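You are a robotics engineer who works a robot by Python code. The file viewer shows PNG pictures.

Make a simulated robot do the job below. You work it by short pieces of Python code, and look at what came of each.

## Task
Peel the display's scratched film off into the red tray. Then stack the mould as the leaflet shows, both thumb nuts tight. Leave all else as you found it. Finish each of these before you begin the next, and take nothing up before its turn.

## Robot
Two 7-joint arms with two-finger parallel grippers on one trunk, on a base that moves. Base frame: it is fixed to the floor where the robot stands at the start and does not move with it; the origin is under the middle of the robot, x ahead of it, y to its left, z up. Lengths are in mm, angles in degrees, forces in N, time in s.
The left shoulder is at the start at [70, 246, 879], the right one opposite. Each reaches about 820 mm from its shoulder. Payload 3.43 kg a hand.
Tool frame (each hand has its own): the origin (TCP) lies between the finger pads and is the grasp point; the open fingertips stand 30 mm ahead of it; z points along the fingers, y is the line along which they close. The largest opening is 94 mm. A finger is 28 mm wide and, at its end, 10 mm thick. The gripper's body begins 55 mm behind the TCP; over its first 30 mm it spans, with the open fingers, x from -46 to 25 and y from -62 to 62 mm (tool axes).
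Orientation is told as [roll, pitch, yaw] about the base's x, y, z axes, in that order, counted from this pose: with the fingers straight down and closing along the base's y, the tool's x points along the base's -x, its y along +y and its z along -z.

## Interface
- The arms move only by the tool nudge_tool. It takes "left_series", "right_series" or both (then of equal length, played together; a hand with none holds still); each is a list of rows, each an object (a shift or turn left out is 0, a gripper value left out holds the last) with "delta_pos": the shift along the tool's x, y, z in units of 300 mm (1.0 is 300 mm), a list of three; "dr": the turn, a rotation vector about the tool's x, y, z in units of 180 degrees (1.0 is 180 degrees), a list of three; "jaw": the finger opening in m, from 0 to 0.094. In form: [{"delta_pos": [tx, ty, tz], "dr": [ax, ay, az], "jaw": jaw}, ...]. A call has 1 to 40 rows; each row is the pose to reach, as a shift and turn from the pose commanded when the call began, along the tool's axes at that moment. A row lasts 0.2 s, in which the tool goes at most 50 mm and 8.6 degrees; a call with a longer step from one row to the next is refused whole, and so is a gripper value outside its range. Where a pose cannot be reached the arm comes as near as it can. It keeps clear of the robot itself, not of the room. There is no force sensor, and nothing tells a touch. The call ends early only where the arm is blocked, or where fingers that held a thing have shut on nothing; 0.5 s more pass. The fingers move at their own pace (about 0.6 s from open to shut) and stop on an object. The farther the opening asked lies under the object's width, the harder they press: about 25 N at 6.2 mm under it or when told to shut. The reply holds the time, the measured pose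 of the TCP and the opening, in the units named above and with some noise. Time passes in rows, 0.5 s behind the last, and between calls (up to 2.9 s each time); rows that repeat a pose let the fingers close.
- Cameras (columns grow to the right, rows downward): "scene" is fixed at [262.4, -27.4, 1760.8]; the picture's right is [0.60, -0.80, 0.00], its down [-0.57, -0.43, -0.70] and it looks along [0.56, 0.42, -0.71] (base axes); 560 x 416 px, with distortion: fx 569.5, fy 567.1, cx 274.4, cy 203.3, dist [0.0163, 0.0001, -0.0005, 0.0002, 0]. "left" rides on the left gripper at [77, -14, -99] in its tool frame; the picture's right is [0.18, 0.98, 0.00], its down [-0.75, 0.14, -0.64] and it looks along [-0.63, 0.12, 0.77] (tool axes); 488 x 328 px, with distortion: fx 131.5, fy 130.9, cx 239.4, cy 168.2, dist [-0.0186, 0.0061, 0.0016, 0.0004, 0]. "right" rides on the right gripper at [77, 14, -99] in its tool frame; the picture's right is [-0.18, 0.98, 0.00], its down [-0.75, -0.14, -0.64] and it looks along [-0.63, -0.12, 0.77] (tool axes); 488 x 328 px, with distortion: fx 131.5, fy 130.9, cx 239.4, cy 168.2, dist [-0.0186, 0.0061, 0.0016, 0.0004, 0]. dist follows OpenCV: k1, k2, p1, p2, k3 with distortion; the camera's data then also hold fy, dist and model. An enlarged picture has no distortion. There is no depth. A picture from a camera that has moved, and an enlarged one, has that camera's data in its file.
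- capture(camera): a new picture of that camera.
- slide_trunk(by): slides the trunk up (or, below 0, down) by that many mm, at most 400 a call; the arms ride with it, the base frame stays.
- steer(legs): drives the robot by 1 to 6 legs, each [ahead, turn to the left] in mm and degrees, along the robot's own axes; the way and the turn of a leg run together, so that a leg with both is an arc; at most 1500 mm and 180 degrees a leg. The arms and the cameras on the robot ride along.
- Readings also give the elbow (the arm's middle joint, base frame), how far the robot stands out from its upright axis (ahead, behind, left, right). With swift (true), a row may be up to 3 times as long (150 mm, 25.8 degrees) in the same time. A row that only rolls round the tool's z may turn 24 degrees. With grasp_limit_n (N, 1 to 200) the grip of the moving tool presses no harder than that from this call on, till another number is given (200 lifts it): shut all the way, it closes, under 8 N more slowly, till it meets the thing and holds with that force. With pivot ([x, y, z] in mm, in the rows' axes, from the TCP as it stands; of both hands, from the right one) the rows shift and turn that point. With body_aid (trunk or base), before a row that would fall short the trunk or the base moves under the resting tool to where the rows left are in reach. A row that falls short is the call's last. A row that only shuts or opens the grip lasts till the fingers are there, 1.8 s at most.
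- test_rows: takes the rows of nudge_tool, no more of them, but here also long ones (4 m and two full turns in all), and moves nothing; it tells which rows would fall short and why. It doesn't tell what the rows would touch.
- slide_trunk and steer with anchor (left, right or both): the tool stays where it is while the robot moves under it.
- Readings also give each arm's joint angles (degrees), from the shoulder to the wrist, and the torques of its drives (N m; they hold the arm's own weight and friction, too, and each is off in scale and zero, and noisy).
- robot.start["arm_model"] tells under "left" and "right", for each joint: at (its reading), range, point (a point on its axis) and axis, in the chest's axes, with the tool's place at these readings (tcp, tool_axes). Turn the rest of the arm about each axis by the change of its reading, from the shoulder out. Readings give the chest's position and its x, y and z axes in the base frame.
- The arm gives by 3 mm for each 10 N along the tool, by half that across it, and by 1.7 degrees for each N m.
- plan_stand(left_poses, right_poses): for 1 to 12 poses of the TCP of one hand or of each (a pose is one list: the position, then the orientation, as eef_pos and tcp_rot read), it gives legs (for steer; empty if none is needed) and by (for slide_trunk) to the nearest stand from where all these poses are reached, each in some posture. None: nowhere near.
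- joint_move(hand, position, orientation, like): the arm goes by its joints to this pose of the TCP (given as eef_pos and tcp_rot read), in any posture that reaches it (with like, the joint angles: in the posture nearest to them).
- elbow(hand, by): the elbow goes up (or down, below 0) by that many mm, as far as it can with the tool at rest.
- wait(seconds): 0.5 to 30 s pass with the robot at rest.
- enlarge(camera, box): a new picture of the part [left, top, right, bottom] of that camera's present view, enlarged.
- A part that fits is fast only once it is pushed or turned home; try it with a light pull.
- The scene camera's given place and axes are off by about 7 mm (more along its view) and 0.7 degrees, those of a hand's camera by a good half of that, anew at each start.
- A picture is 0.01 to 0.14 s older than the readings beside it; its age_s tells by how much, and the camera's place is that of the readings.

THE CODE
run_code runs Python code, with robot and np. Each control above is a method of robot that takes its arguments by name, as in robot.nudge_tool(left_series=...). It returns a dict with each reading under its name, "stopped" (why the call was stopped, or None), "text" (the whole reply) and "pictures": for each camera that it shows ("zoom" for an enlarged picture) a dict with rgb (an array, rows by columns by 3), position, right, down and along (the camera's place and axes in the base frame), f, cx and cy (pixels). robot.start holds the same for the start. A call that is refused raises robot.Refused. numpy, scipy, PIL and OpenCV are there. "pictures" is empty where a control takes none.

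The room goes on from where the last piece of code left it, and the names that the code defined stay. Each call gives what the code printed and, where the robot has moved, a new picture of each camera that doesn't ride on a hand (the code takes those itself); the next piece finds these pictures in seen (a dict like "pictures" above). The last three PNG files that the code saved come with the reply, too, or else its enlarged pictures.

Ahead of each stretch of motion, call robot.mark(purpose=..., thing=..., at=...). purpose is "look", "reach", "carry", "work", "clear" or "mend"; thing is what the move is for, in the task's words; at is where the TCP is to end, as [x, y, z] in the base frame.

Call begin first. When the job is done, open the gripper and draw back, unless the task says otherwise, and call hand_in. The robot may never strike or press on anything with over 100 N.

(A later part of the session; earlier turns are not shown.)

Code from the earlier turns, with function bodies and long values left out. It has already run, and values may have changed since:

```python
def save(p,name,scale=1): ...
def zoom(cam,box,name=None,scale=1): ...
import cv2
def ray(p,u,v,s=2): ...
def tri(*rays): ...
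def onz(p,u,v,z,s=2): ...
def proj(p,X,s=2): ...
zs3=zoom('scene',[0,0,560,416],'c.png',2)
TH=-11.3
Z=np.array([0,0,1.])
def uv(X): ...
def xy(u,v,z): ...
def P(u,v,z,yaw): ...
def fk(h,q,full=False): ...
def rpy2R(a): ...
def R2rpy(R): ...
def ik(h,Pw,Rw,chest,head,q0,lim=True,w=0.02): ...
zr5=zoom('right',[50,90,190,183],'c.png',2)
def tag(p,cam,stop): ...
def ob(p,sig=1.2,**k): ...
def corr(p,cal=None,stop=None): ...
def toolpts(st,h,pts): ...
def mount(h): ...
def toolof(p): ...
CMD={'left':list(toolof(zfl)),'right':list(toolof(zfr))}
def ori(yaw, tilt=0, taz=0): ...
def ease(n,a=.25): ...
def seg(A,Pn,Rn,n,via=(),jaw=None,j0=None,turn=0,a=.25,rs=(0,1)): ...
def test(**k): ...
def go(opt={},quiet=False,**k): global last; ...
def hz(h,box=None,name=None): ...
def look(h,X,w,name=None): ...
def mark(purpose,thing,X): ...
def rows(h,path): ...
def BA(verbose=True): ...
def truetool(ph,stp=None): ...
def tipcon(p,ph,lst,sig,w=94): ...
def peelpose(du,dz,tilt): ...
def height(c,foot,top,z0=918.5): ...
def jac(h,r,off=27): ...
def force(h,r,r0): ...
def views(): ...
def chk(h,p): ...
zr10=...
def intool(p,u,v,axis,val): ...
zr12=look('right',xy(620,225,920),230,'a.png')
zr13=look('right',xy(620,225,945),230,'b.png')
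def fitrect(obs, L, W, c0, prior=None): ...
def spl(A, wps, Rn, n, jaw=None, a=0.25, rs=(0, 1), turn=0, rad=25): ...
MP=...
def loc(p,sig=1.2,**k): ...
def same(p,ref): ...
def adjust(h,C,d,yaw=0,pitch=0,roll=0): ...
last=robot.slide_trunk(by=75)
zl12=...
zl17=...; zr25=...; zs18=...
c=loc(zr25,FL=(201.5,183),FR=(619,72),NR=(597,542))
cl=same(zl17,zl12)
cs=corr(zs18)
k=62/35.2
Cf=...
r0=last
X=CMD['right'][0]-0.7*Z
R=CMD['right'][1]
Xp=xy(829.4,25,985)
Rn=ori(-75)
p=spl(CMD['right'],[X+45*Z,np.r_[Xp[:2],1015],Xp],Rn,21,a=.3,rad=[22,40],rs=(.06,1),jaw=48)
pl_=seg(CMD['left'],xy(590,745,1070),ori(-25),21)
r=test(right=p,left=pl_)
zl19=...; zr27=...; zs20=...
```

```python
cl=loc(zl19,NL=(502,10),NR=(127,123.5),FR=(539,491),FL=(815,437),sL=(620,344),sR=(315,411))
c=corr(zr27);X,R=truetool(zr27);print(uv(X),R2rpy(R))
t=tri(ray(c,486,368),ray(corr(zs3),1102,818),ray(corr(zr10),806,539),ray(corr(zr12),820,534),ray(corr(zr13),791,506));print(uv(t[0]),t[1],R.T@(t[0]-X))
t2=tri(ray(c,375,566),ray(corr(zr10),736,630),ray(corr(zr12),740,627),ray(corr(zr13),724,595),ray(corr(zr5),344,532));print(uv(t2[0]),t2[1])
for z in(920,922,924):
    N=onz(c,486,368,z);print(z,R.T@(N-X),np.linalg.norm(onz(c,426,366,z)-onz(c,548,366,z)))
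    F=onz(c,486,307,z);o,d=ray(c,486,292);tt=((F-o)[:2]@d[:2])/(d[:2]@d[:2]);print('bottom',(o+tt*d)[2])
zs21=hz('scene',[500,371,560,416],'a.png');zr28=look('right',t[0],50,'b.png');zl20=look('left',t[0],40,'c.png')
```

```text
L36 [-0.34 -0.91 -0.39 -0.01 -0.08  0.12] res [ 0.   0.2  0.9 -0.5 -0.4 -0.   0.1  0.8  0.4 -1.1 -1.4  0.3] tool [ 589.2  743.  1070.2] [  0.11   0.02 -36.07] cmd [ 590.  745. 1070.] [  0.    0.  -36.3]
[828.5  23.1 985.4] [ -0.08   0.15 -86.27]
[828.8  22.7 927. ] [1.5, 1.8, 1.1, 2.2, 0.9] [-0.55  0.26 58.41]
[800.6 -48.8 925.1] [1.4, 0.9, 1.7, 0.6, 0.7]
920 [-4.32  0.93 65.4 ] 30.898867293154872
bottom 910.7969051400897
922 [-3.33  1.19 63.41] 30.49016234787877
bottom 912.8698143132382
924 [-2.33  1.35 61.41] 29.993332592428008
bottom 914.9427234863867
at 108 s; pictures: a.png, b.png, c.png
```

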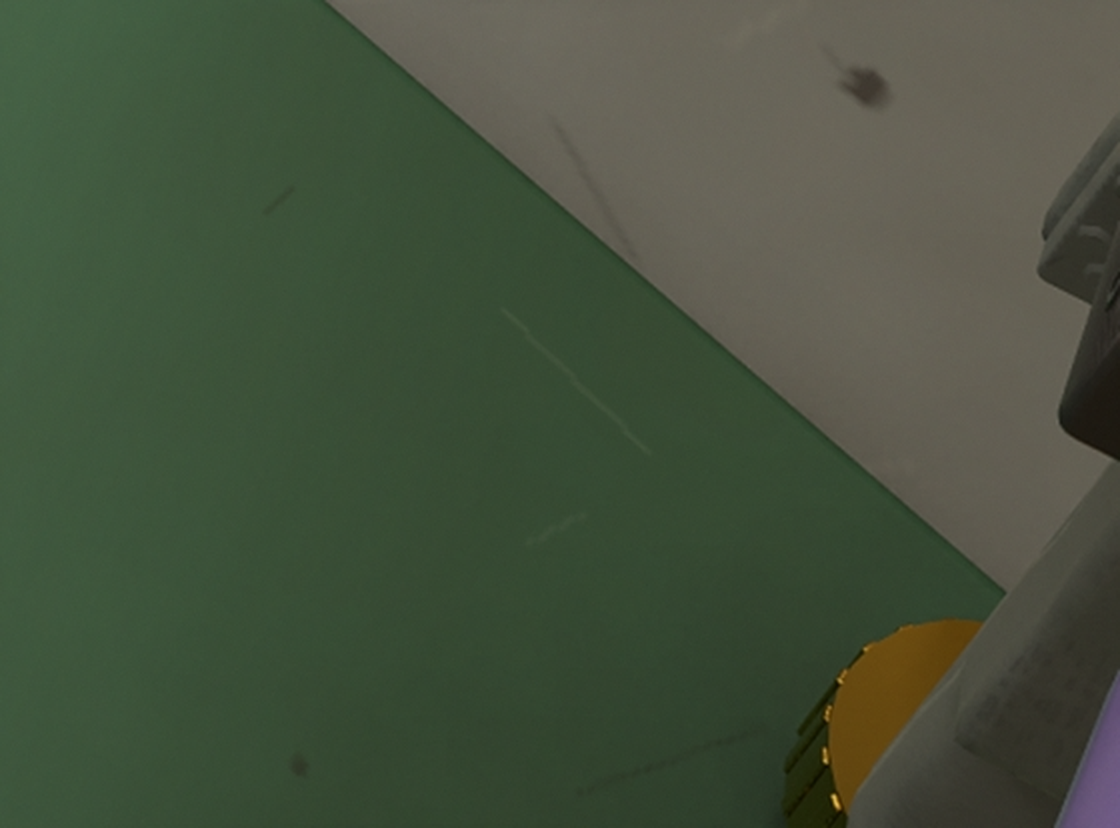

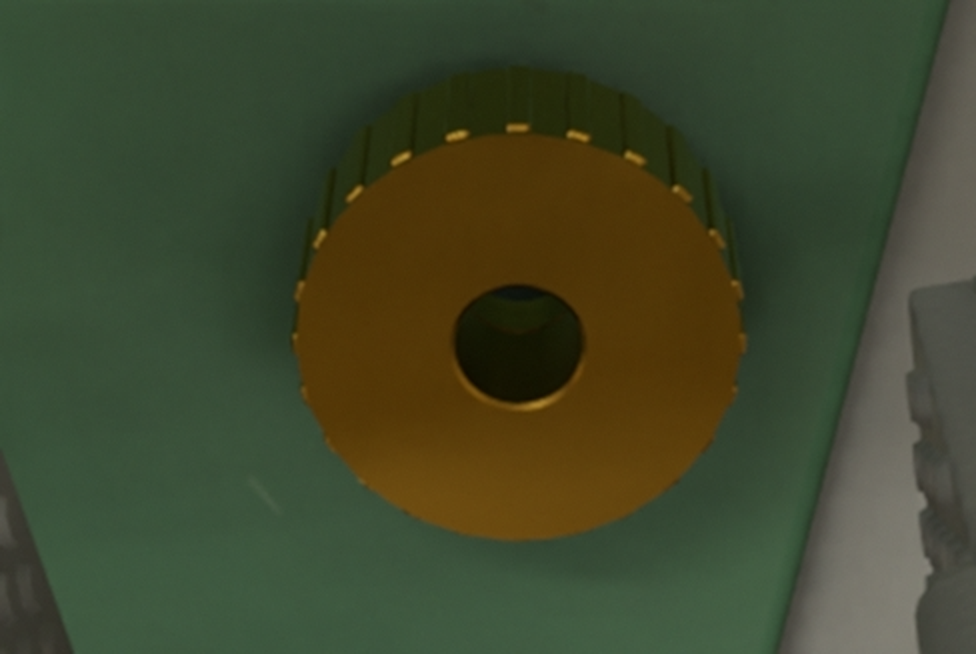

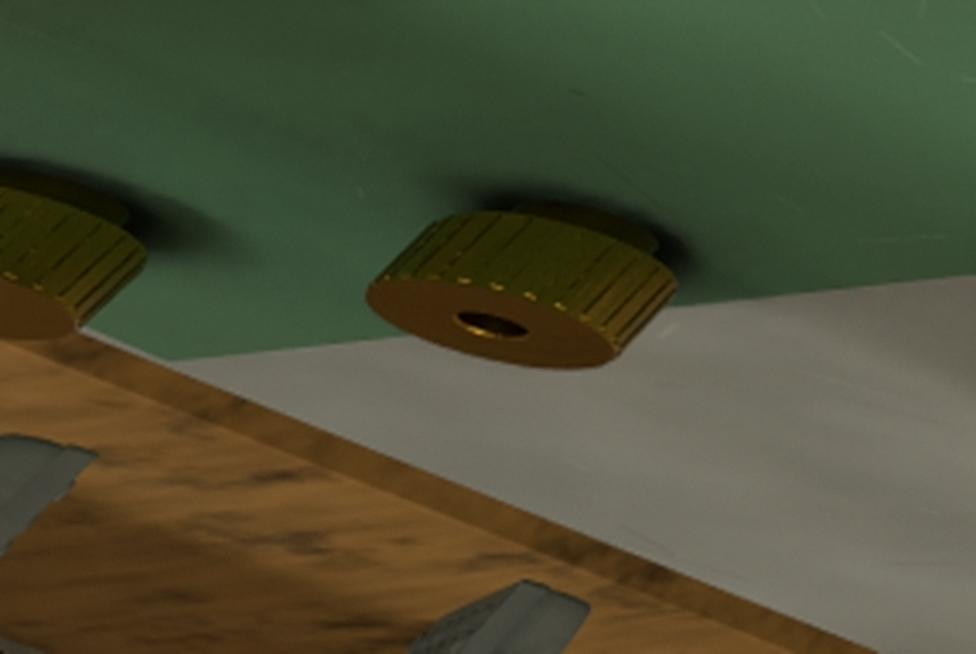

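```python
t=tri(ray(corr(zr28),519,344),ray(same(zl20,zl19),491,325),ray(corr(zs3),1102,818));print(uv(t[0]),t[1])
Xg=CMD['right'][0]+Rn@np.array([-1.6,1.3,60.3+12.5-28.5])
mark('reach',"the first thumb nut",Xg)
go(right=seg(CMD['right'],Xg,Rn,6,jaw=42,a=.4))
NB=[190,110,290,177]
zr29=hz('right',NB,'a.png')
zl21=look('left',t[0],40,'b.png')
```

```text
[829.5  23.3 926. ] [1.3, 1.5, 1.2]
right t 109.3 cmd [831.1  23.8 940.7] read [830.6  22.5 942.5] [-0.1, 0.3, -86.3] w 42.8 
  q [125.1, 57.4, 46.5, 63.0, 78.6, 105.9, -123.9] 
  tq [15.71, -7.5, 7.5, -4.44, 0.25, -0.13, 0.03] el [ 499.5  -36.2 1138.4]
at 109 s; pictures: scene, a.png, b.png
```

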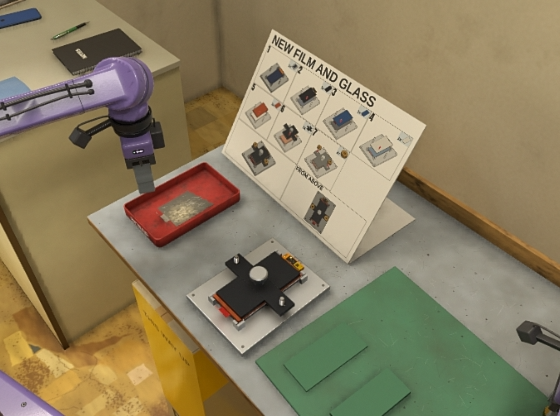

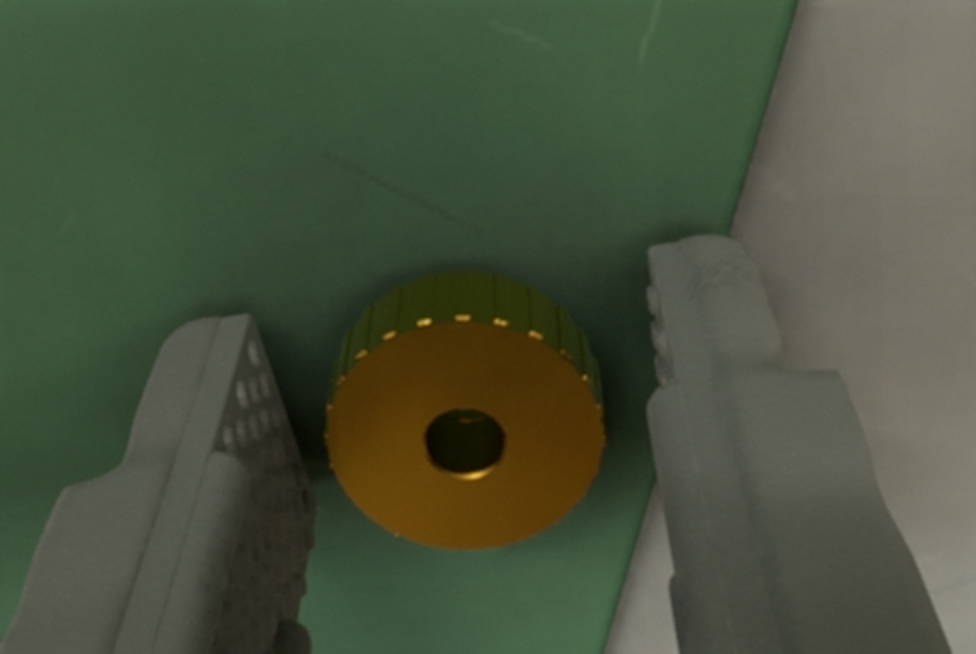

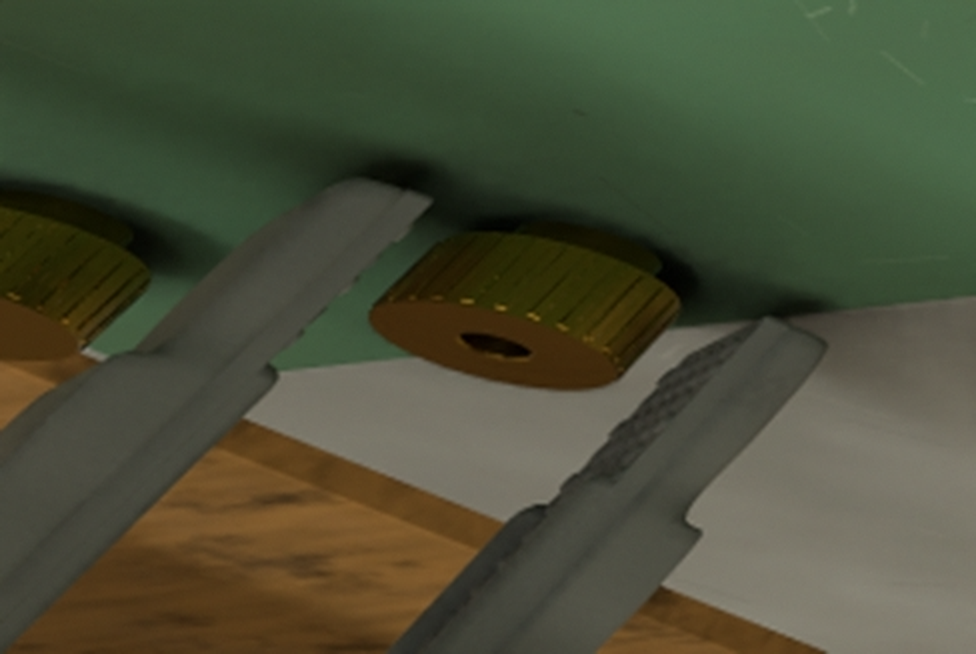

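```python
for z in(14,15,16,17):
    print(z,intool(zr29,465,443,2,z),np.linalg.norm(intool(zr29,325,440,2,z)-intool(zr29,606,440,2,z)), intool(zr28,519,345,2,z+44.3)-[-1.6,1.3,44.3],np.linalg.norm(intool(zr28,292,342,2,z+44.3)-intool(zr28,747,343,2,z+44.3)))
print(intool(zr29,249,313,2,28.5),intool(zr29,648,248,2,28.5))
```

```text
14 [ 2.1  0.6 14. ] 29.560953976487294 [ 0.7  0.5 14. ] 29.990165054564137
15 [ 1.5  0.4 15. ] 29.77549327886945 [ 0.2  0.4 15. ] 30.20496647904116
16 [ 0.8  0.3 16. ] 30.070749907509793 [-0.3  0.3 16. ] 30.401644692351763
17 [ 0.1  0.1 17. ] 30.285309970347008 [-0.8  0.2 17. ] 30.598365969443535
[ 13.6 -21.7  28.5] [13.5 22.3 28.5]
at 109 s; pictures: none, as the robot has not moved
```

```python
Xg=CMD['right'][0]+Rn@np.array([0.6,0.2,0])
mark('reach',"the first thumb nut",Xg)
go(right=[(Xg,Rn,42),(Xg,Rn,0)])
Xh=xy(647.9,558.9,993);Rh=ori(28)
p=spl(CMD['right'],[Xg+60*Z,Xh+32*Z,Xh],Rh,24,jaw=0,a=.35,rad=[40,20],rs=(.06,.97));chk('right',p)
r=test(right=p)
if 'fall short' not in r['text'] and 25<last['right_gripper_width']<32:
    mark('carry',"the first thumb nut, onto the left stud",Xh-10*Z)
    go(right=p)
    zr30=hz('right',NB,'a.png')
    zl22=look('left',MP['sL']+8*Z,50,'b.png')
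    zs22=hz('scene',[205,235,265,280],'c.png')
```

```text
right t 110.2 cmd [831.1  24.4 940.7] read [831.3  22.1 941.9] [-0.1, 0.3, -86.3] w 28.7 
  q [125.1, 57.3, 46.6, 63.1, 78.6, 105.8, -123.7] 
  tq [15.91, -7.66, 7.2, -3.75, 0.25, -0.01, 0.11] el [ 499.   -36.6 1135.7]
right max step 40.9 7.3
every row is in reach
right t 115.6 cmd [647.9 558.9 993. ] read [646.8 557.4 995.2] [-0.1, 0.1, 16.6] w 28.7 
  q [118.3, -0.2, 70.4, 62.0, 90.1, 106.5, -168.7] 
  tq [18.38, 3.74, 6.42, -5.07, 0.16, -0.06, 0.06] el [ 527.7  244.3 1180.8]
at 116 s; pictures: scene, a.png, b.png, c.png
```

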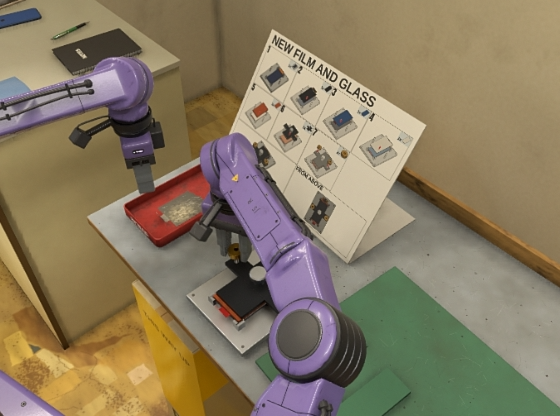

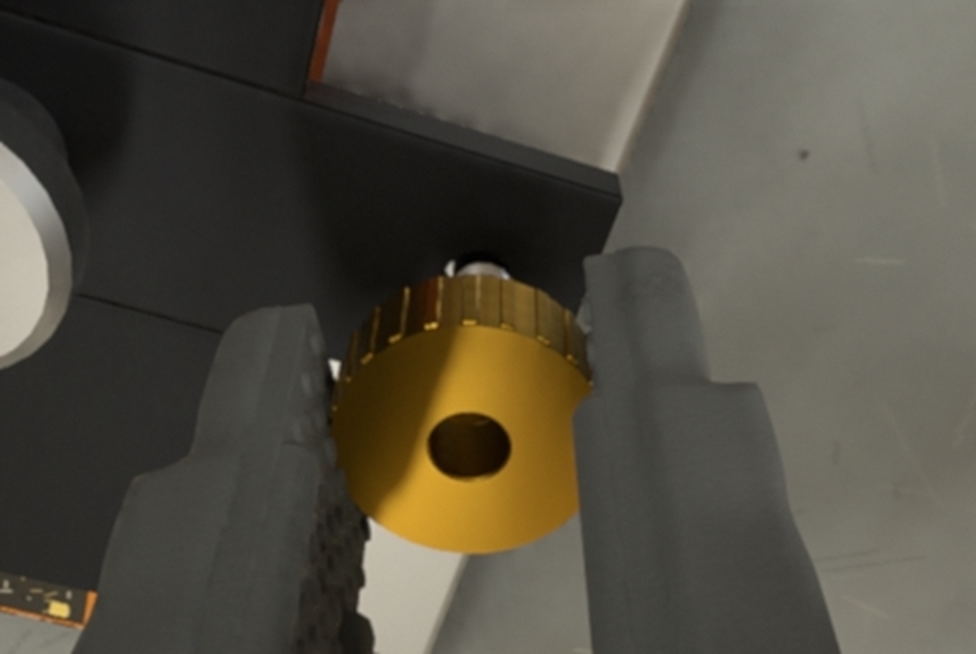

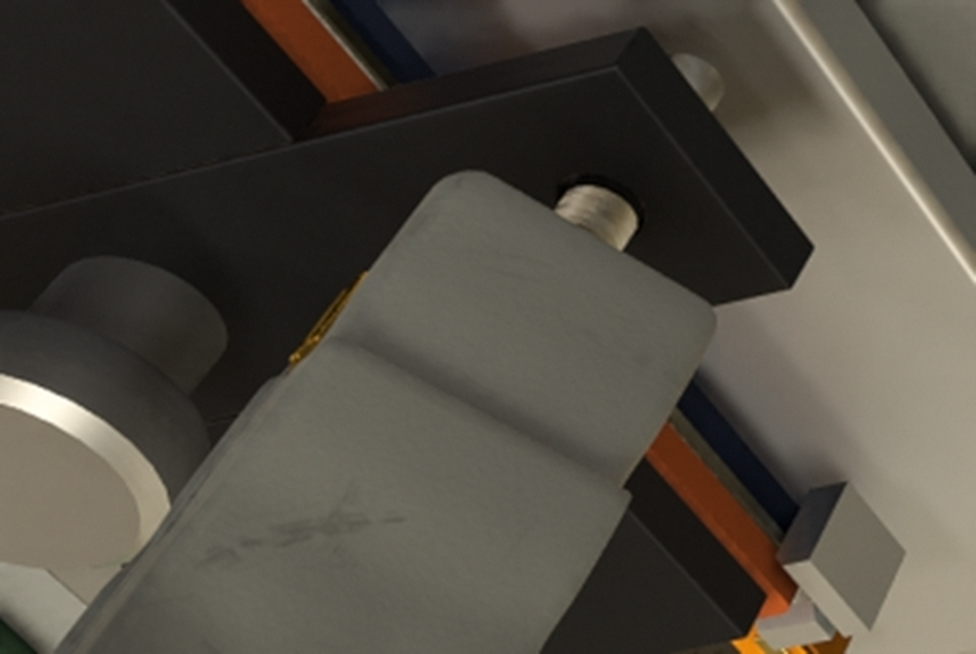

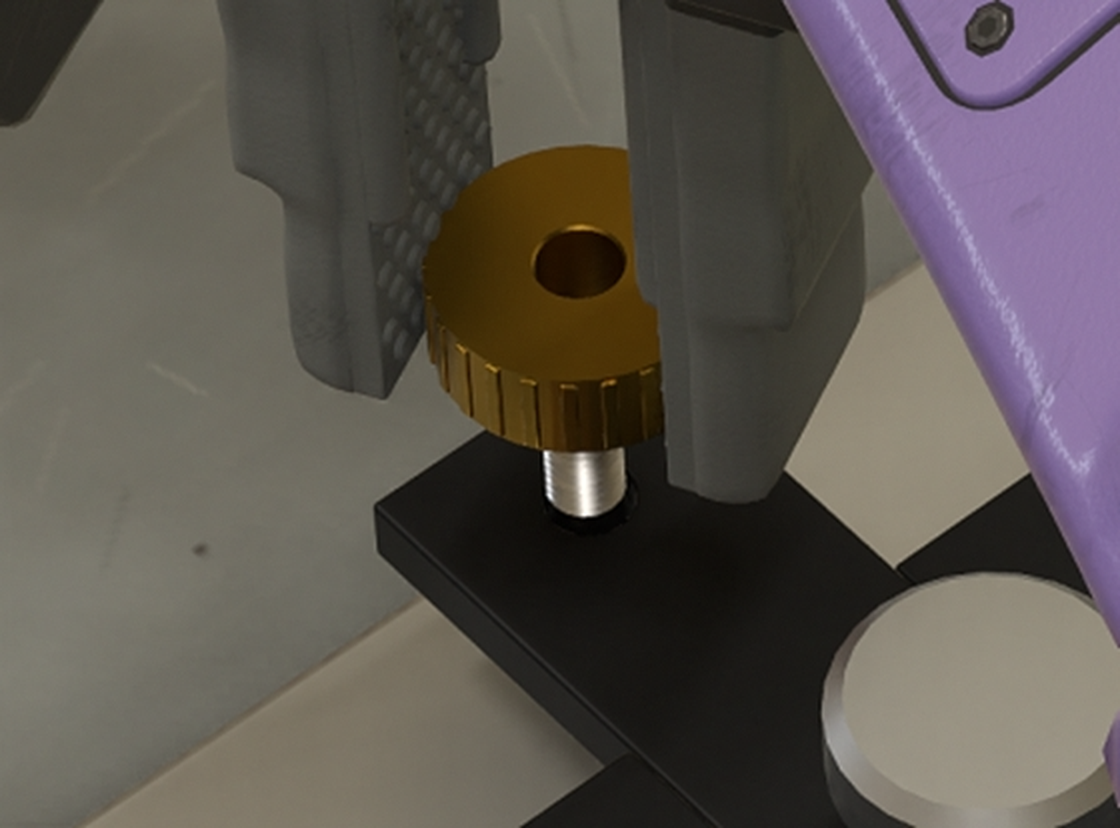

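```python
zr31=hz('right',[60,0,360,202],'a.png')
print({n:proj(corr(zr31),MP[n]).round(1) for n in('NL','NR','FL','FR','sR')})
```

```text
{'NL': array([703.5, 152.5]), 'NR': array([181. , -87.8]), 'FL': array([548.4, 577.3]), 'FR': array([289.2, 518.6]), 'sR': array([206. , 368.4])}
at 116 s; pictures: a.png
```

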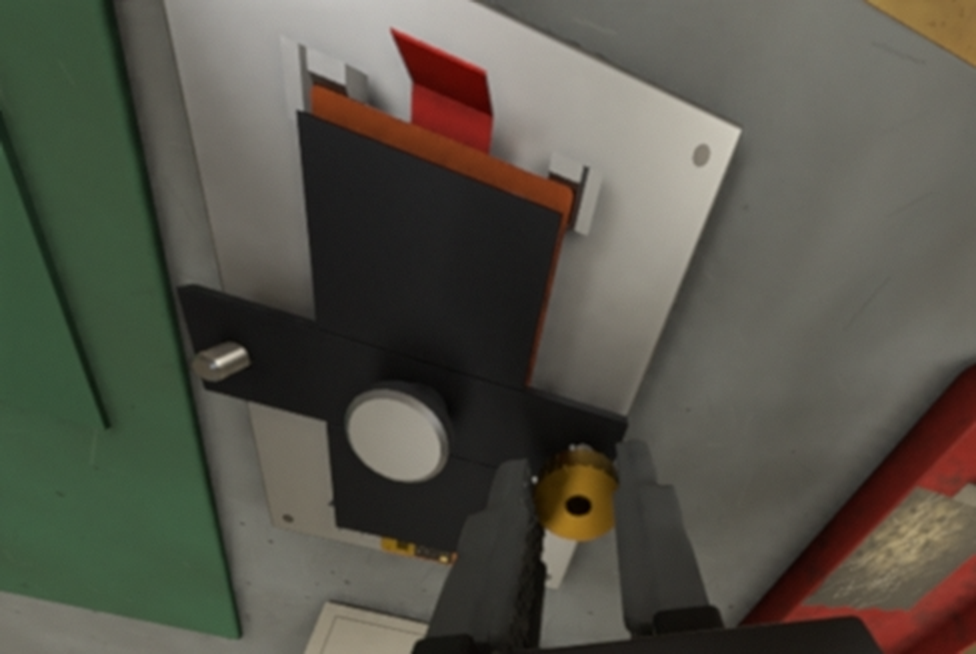

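```python
c=loc(zr31,NL=(701,155),FR=(288,518.5),sR=(204.5,368),FL=(547.5,577))
X,R=truetool(zr31)
t=tri(ray(corr(zr30),469,446),ray(corr(zs22),579.5,262.5));print(uv(t[0]),t[1],R.T@(t[0]-X),uv(MP['sL']))
cs=corr(zs22);print([proj(cs,MP['sL']+dz*Z) for dz in(-13,0,22)])
print(uv(tri(ray(corr(zs20),356,141),ray(corr(zl19),620,344))[0]),uv(tri(ray(corr(zs20),746,498),ray(corr(zl19),315,411))[0]))
```

```text
R39 [ 0.53 -0.01 -0.38  0.02  0.06 -0.03] res [ 0.1 -0.8  0.1  0.1  0.3  0.6 -0.3  0.3] tool [646.7 555.9 995.9] [ 0.04  0.07 16.7 ] cmd [647.9 558.9 993. ] [ 0.   0.  16.7]
[647.4 556.7 977.7] [0.1, 0.1] [-1.02  0.36 18.18] [646.6 557.6 957.4]
[array([583.89, 474.51]), array([578.  , 392.01]), array([567.8 , 248.98])]
[646.6 557.3 957.6] [647.1 434.2 957.1]
at 116 s; pictures: none, as the robot has not moved
```

```python
r0=last
X=CMD['right'][0]+xy(-0.1,1.4,-8);R=ori(26)
mark('carry',"the first thumb nut, onto the left stud",X)
go(right=seg(CMD['right'],X,R,5,via=[X+7*Z],jaw=0,a=.4))
print(force('right',last,r0))
def nv(box=[205,235,265,280],s='sL'):
    global za,zb,zc
    za=hz('right',NB,'a.png');zb=look('left',MP[s]+8*Z,50,'b.png');zc=hz('scene',box,'c.png')
nv()
```

```text
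right t 117.0 cmd [647.8 560.3 985. ] read [647.8 558.9 987.4] [-0.2, 0.1, 14.7] w 28.7 
  q [117.4, -0.4, 70.4, 62.2, 89.9, 105.6, -166.0] 
  tq [18.37, 2.99, 6.43, -4.98, 0.11, -0.09, 0.09] el [ 530.1  244.7 1175.6]
[-0.08 -0.33  0.41]
at 117 s; pictures: scene, a.png, b.png, c.png
```

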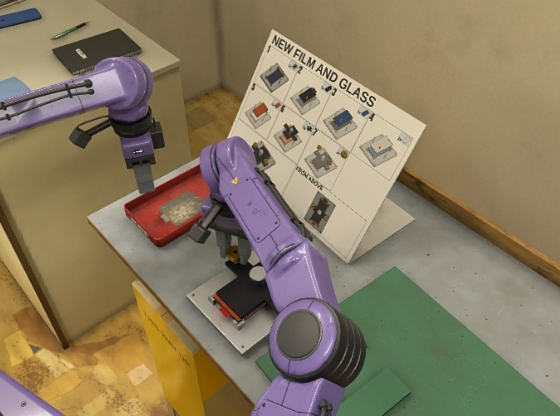

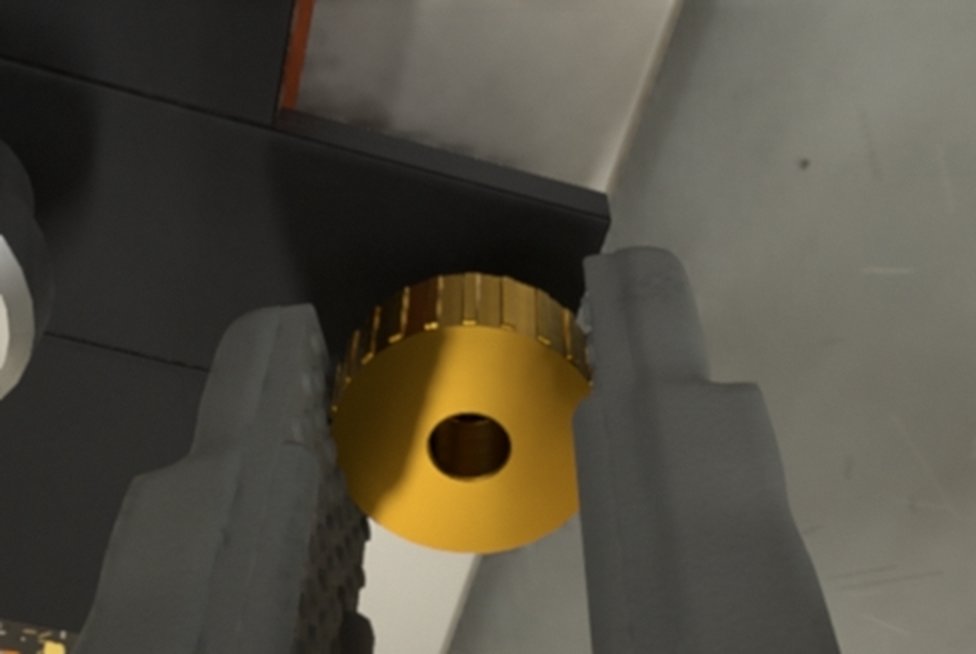

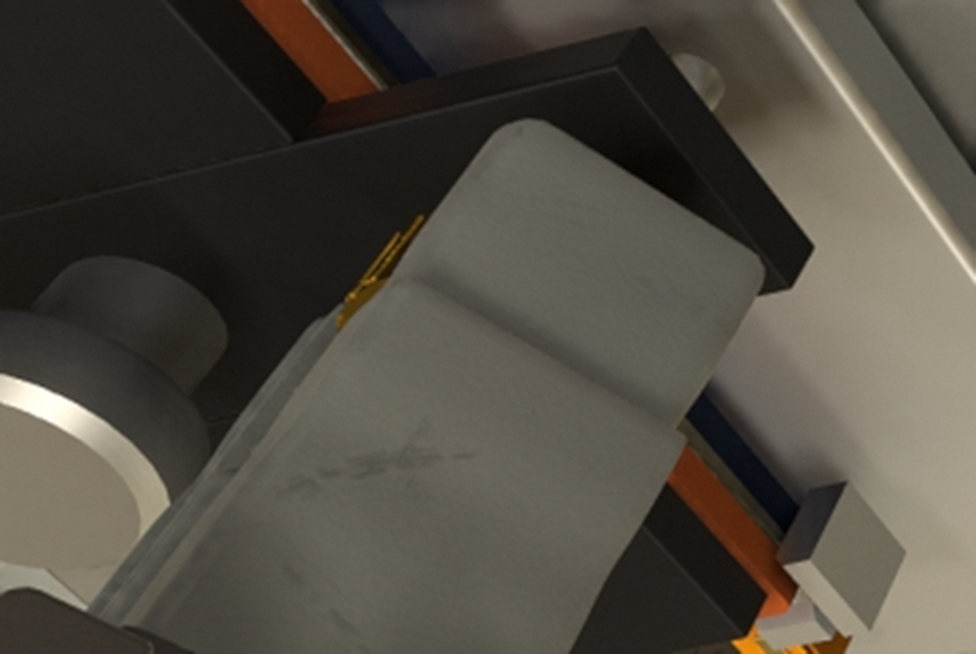

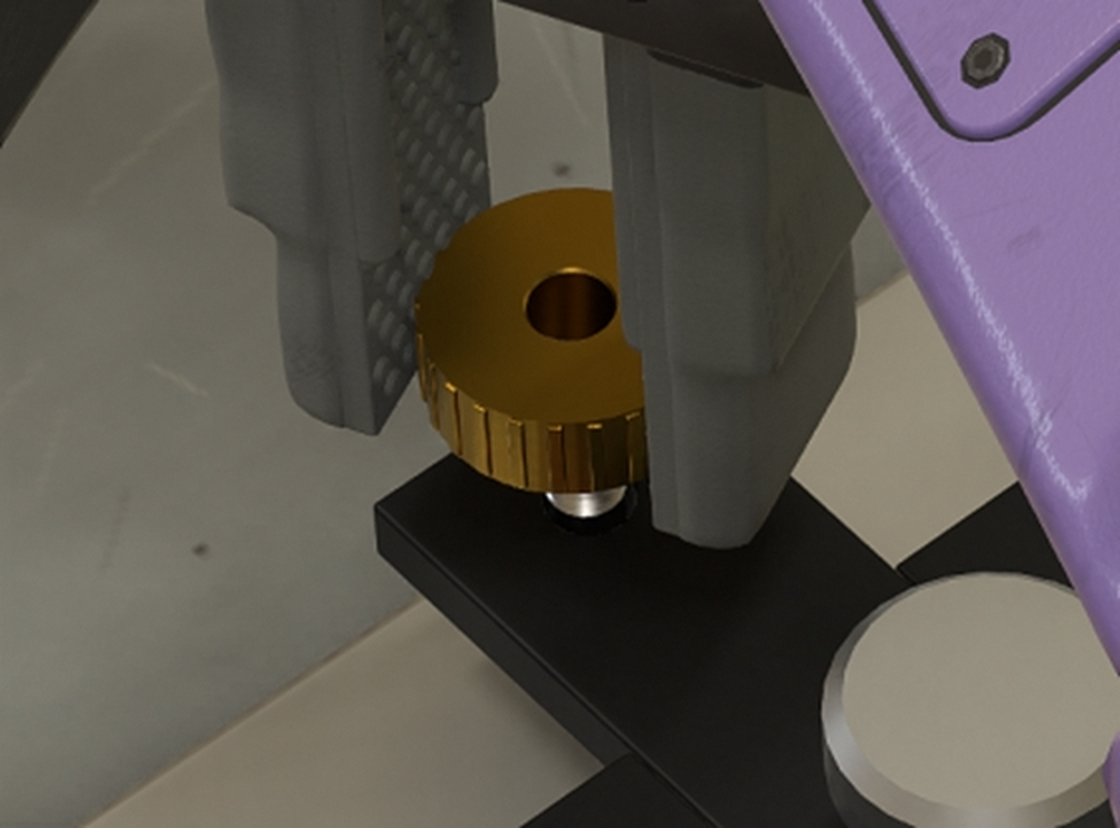

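```python
r0=last
X=CMD['right'][0]+xy(0.05,-0.05,-4.5)
mark('work',"the first thumb nut",X)
go(right=seg(CMD['right'],X,R,3,jaw=0,a=.4))
print(force('right',last,r0))
nv()
```

```text
right t 117.7 cmd [647.8 560.2 980.5] read [647.4 558.5 982.7] [-0.2, 0.1, 14.7] w 28.7 
  q [117.1, -0.3, 70.3, 62.5, 89.8, 105.1, -165.6] 
  tq [18.11, 2.8, 6.71, -5.41, 0.11, -0.1, 0.1] el [ 528.1  247.1 1178.2]
[-0.08 -0.24 -0.58]
at 118 s; pictures: scene, a.png, b.png, c.png
```

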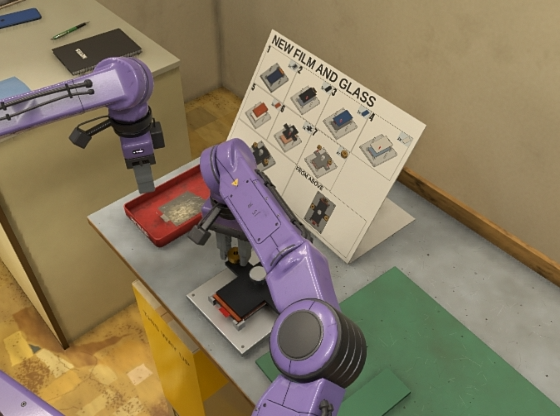

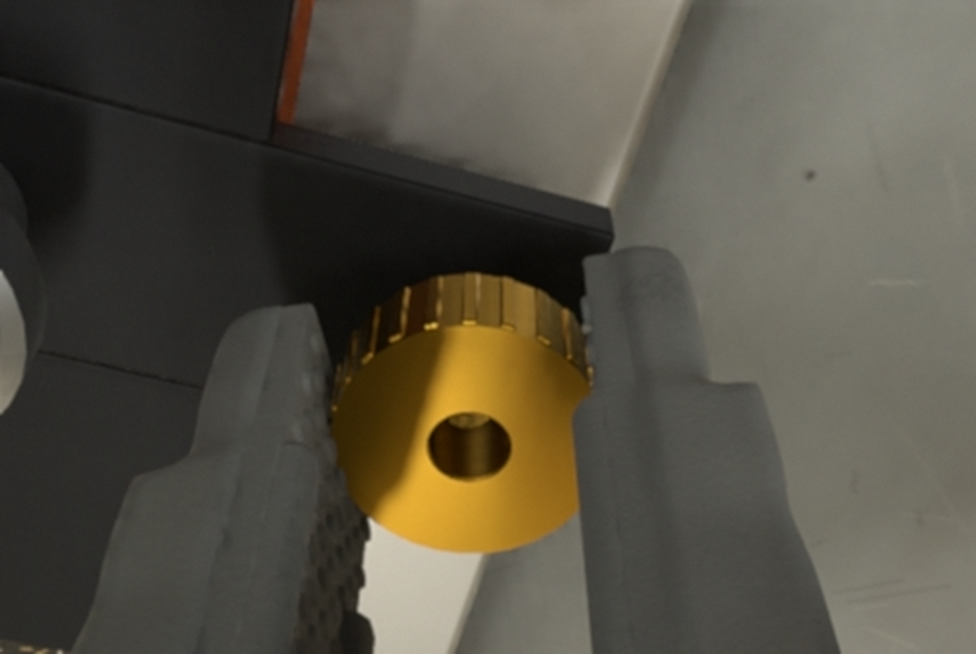

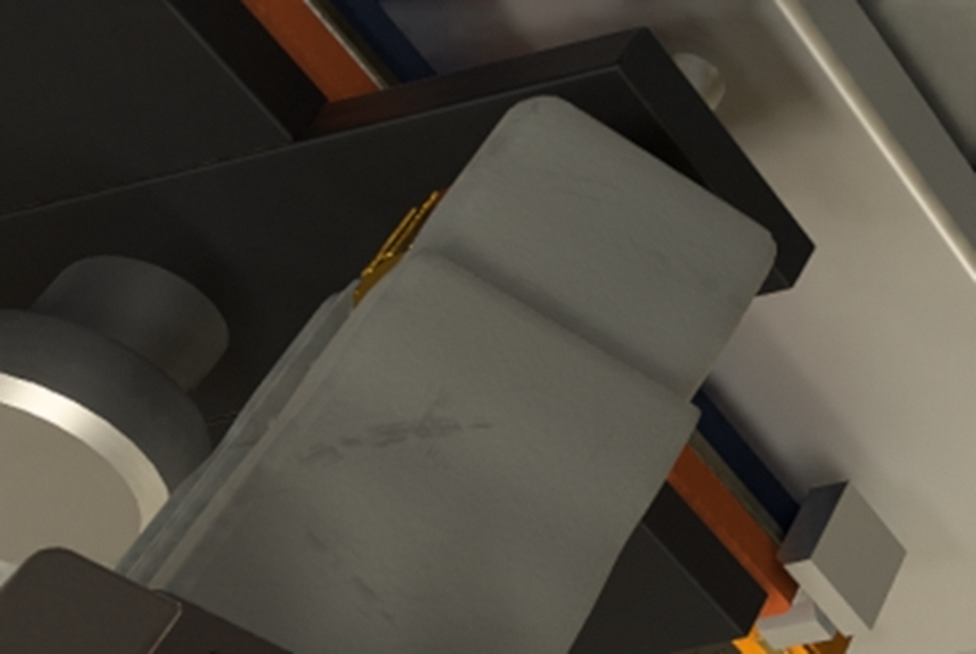

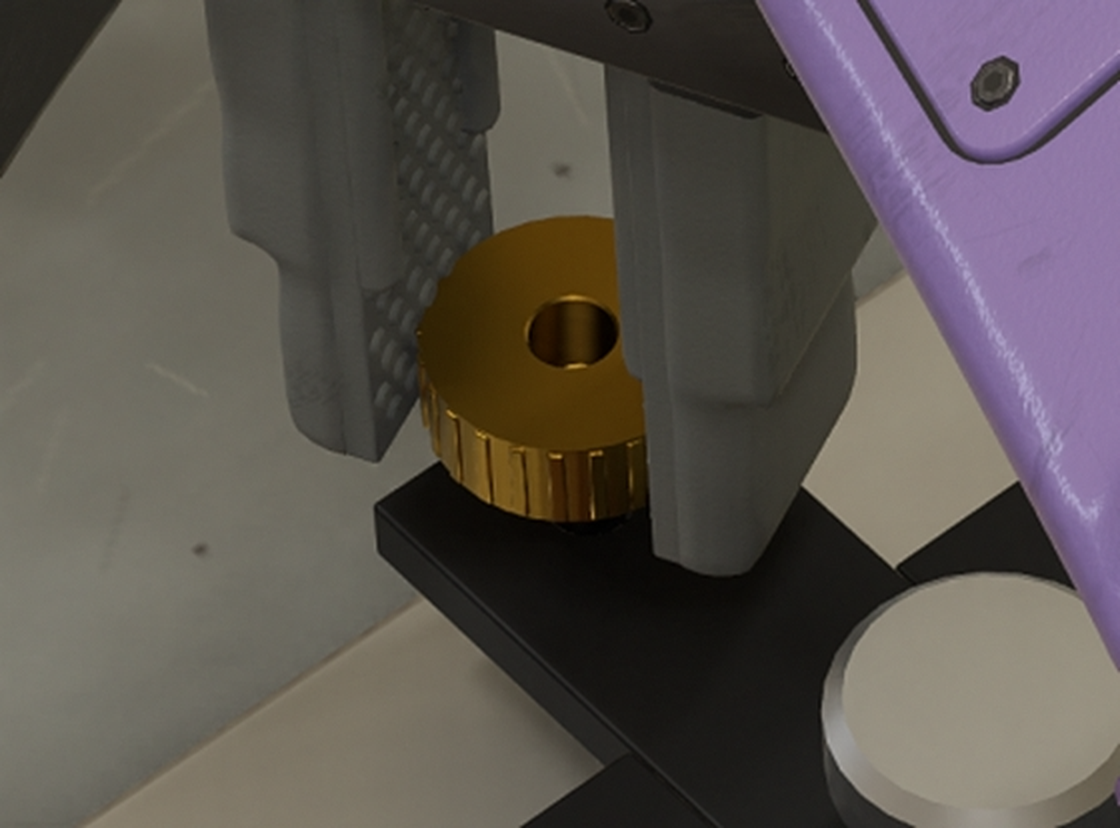

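```python
X=CMD['right'][0]+xy(0.05,-0.05,-4.2)
mark('work',"the first thumb nut",X)
go(right=seg(CMD['right'],X,R,3,jaw=0,a=.4))
print(force('right',last,r0))
nv()
```

```text
right t 118.6 cmd [647.9 560.2 976.3] read [647.5 558.  980.2] [-0.3, 0.0, 14.7] w 28.7 
  q [116.7, -0.2, 70.3, 62.8, 89.7, 104.7, -165.1] 
  tq [16.73, 1.38, 6.91, -4.35, 0.52, -0.08, 0.13] el [ 530.9  245.5 1175.5]
[ 1.53 -1.96  2.07]
at 119 s; pictures: scene, a.png, b.png, c.png
```

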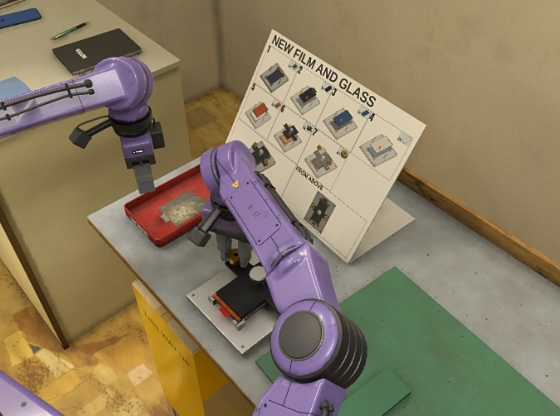

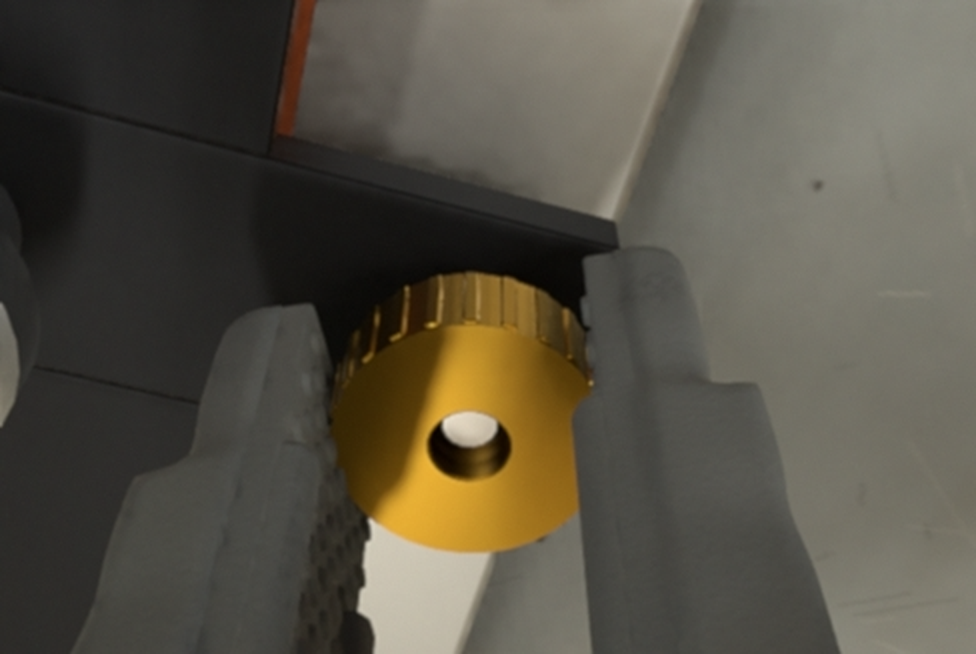

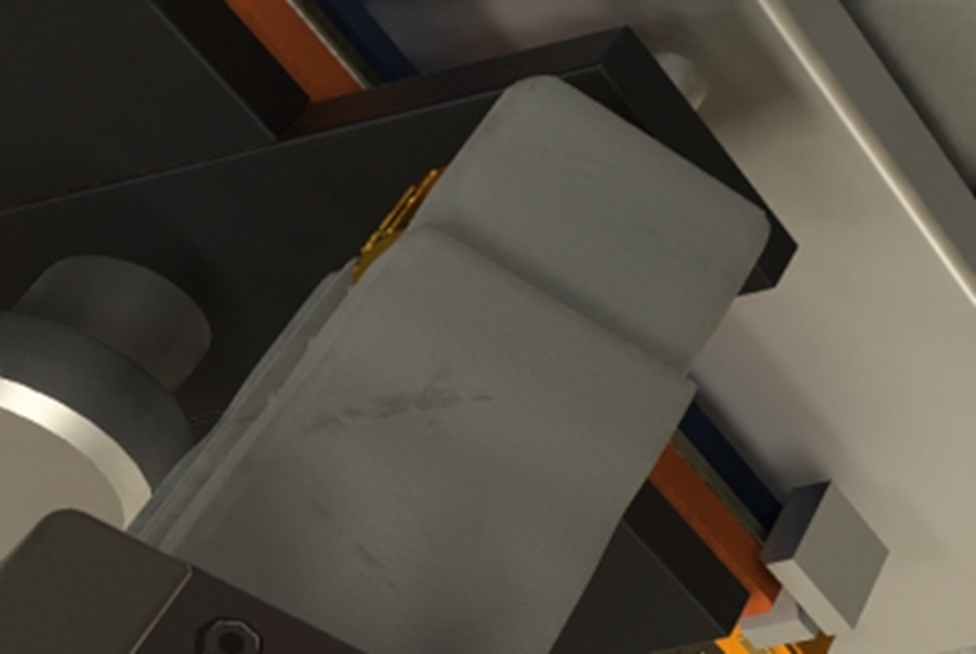

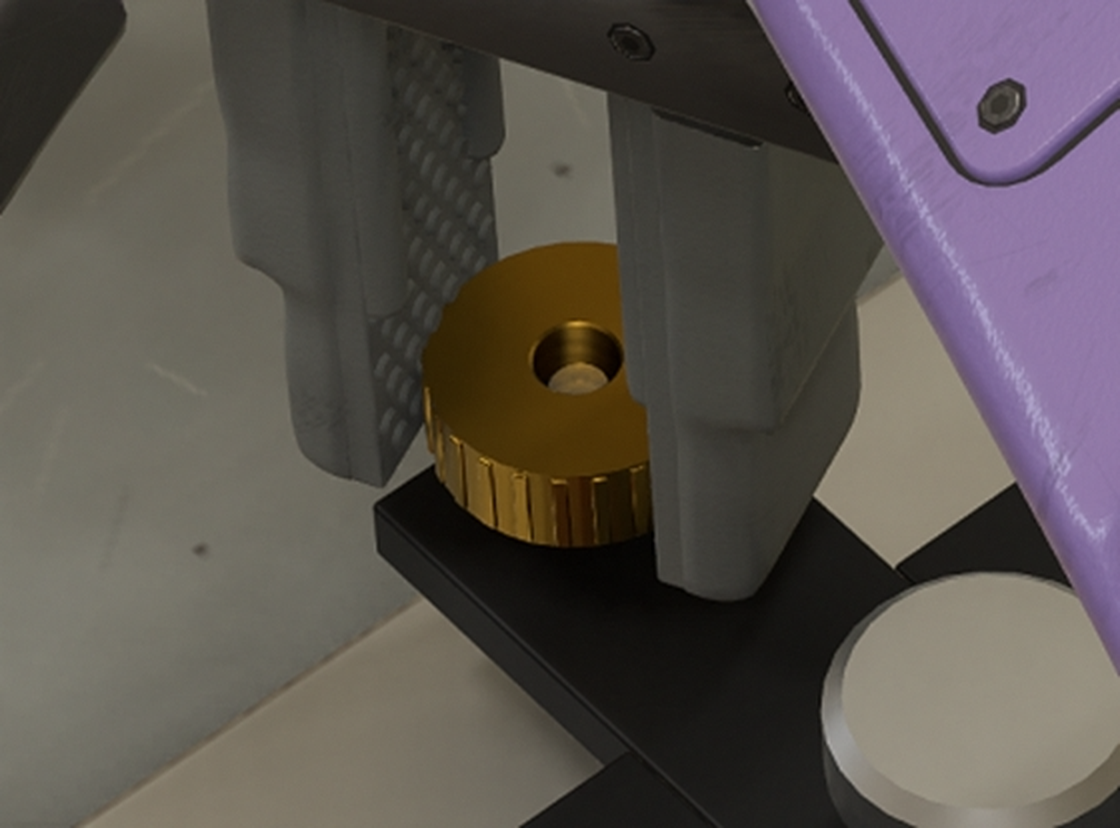

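```python
YAW=[26.]
def turn(deg,d=(0,0,0),step=20,jaw=0,pre=[],post=[]):
    X0=CMD['right'][0];X1=X0+xy(*d);y0=YAW[0];sg=np.sign(deg);p=list(pre)
    f=min(6,abs(deg));p.append((X1,ori(y0-sg*f),jaw))
    rem=abs(deg)-f;n=int(np.ceil(rem/step))
    p+=[(X1,ori(y0-sg*(f+rem*(i+1)/n)),jaw) for i in range(n)]
    p+=[(X1,p[-1][1],j) for j in post]
    r=go(right=p);YAW[0]=y0-deg
    print('yaw cmd',(YAW[0]+TH+180)%360-180,'force',force('right',last,r0));return r
mark('work',"screw the first thumb nut down",CMD['right'][0]-3*Z)
turn(120,(0.2,-0.3,-0.8))
nv()
```

```text
right t 120.6 cmd [648.1 559.9 975.5] read [648.3 558.7 979.7] [0.0, 0.1, -105.0] w 28.7 
  q [116.0, 0.2, 71.5, 63.0, 88.4, 105.0, -45.3] 
  tq [16.67, 2.32, 6.78, -3.18, 0.74, 0.38, 0.13] el [ 533.9  241.3 1173.4]
yaw cmd -105.3 force [3.28 0.18 2.38]
at 121 s; pictures: scene, a.png, b.png, c.png
```

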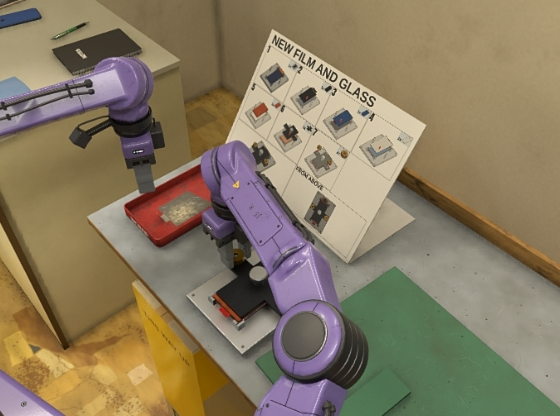

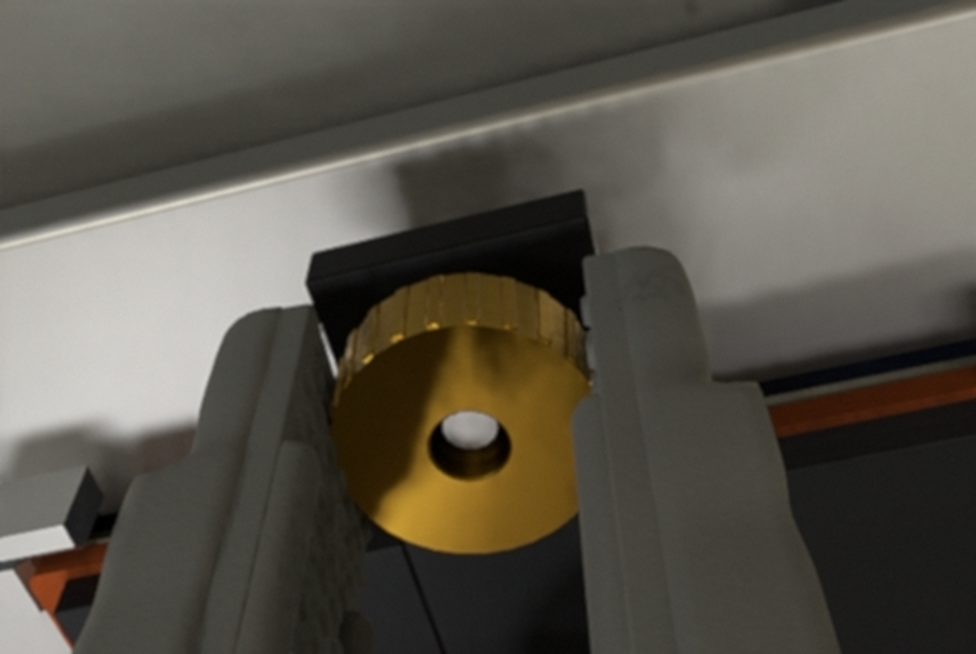

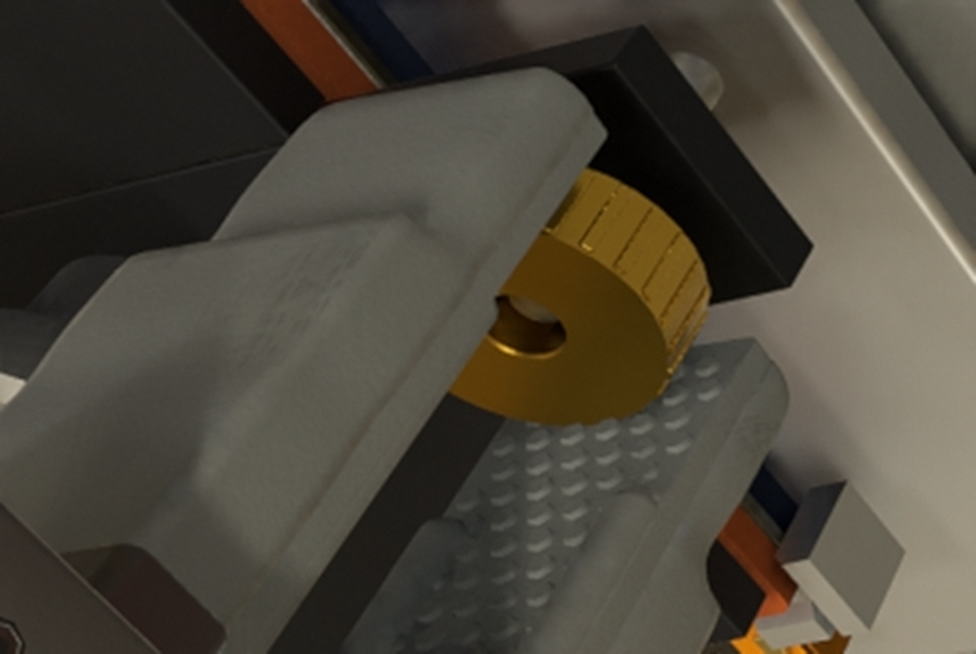

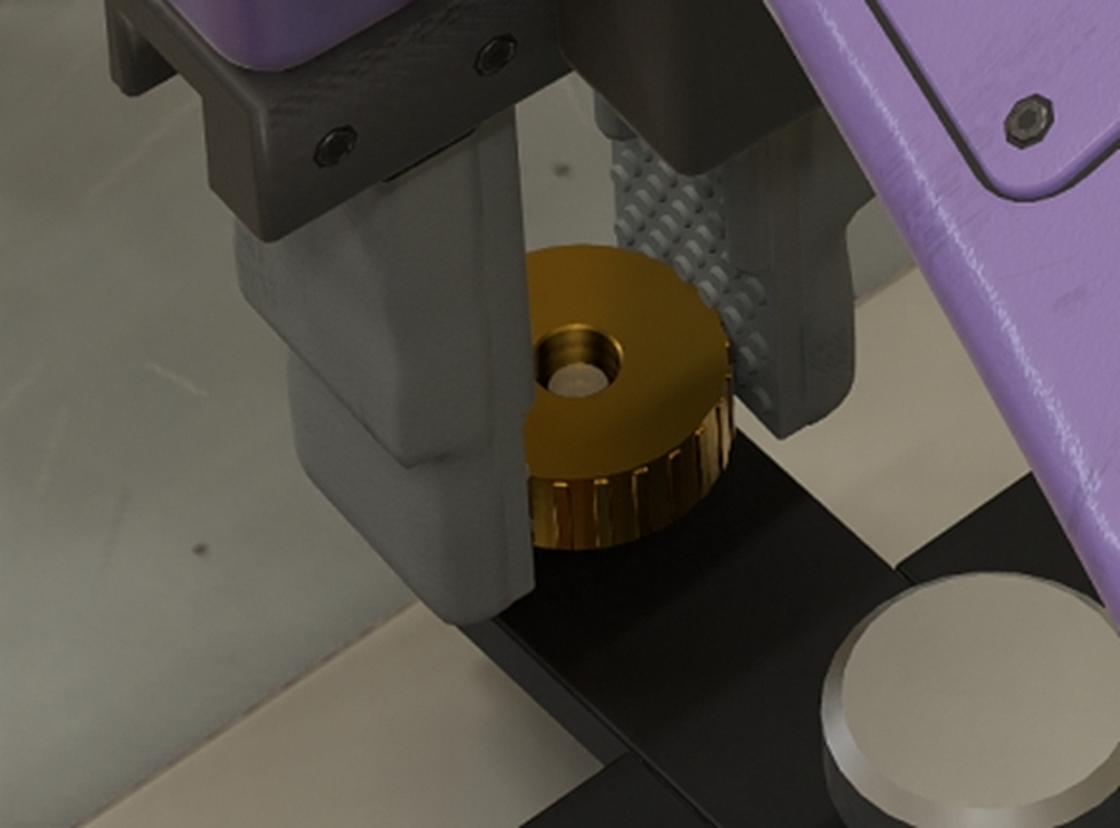

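```python
def nutedge(p,col=578):
    im=p['rgb'].astype(float);c0=int(col/2);s=(im[:,c0-4:c0+5,0]-im[:,c0-4:c0+5,2])/(im[:,c0-4:c0+5].sum(2)+15);s=s.mean(1)
    b=im[:,c0-4:c0+5,2].mean(1);i=np.argmax(s>.3);hi=b[i-6:i-3].mean();lo=b[i+2:i+5].mean()
    return 2*(i-3+np.sum((b[i-3:i+2]-lo)/(hi-lo)))
def shift(p,q,box):
    a=[cv2.cvtColor(x['rgb'],cv2.COLOR_RGB2GRAY)[box[1]//2:box[3]//2,box[0]//2:box[2]//2].astype(np.float32) for x in(p,q)]
    return np.array(cv2.phaseCorrelate(a[0],a[1],cv2.createHanningWindow(a[0].shape[::-1],cv2.CV_32F))[0])*2
e1=nutedge(zc)
turn(208,(0.4,0,-0.5))
nv();print(e1,nutedge(zc),shift(zs22,zc,(200,640,560,828)),shift(zs22,zc,(780,560,1060,828)))
```

```text
right t 123.6 cmd [648.5 559.9 975. ] read [648.9 557.7 978. ] [-0.1, 0.0, 46.3] w 28.7 
  q [115.3, 0.4, 72.4, 63.2, 86.7, 105.7, 163.4] 
  tq [17.12, 2.09, 6.38, -4.87, -0.03, -0.49, 0.12] el [ 532.3  243.5 1169.9]
yaw cmd 46.69999999999999 force [-1.01 -2.3   2.4 ]
244.6895652173913 249.7986577181208 [-0.37 -0.31] [-0.78  0.59]
at 124 s; pictures: scene, a.png, b.png, c.png
```

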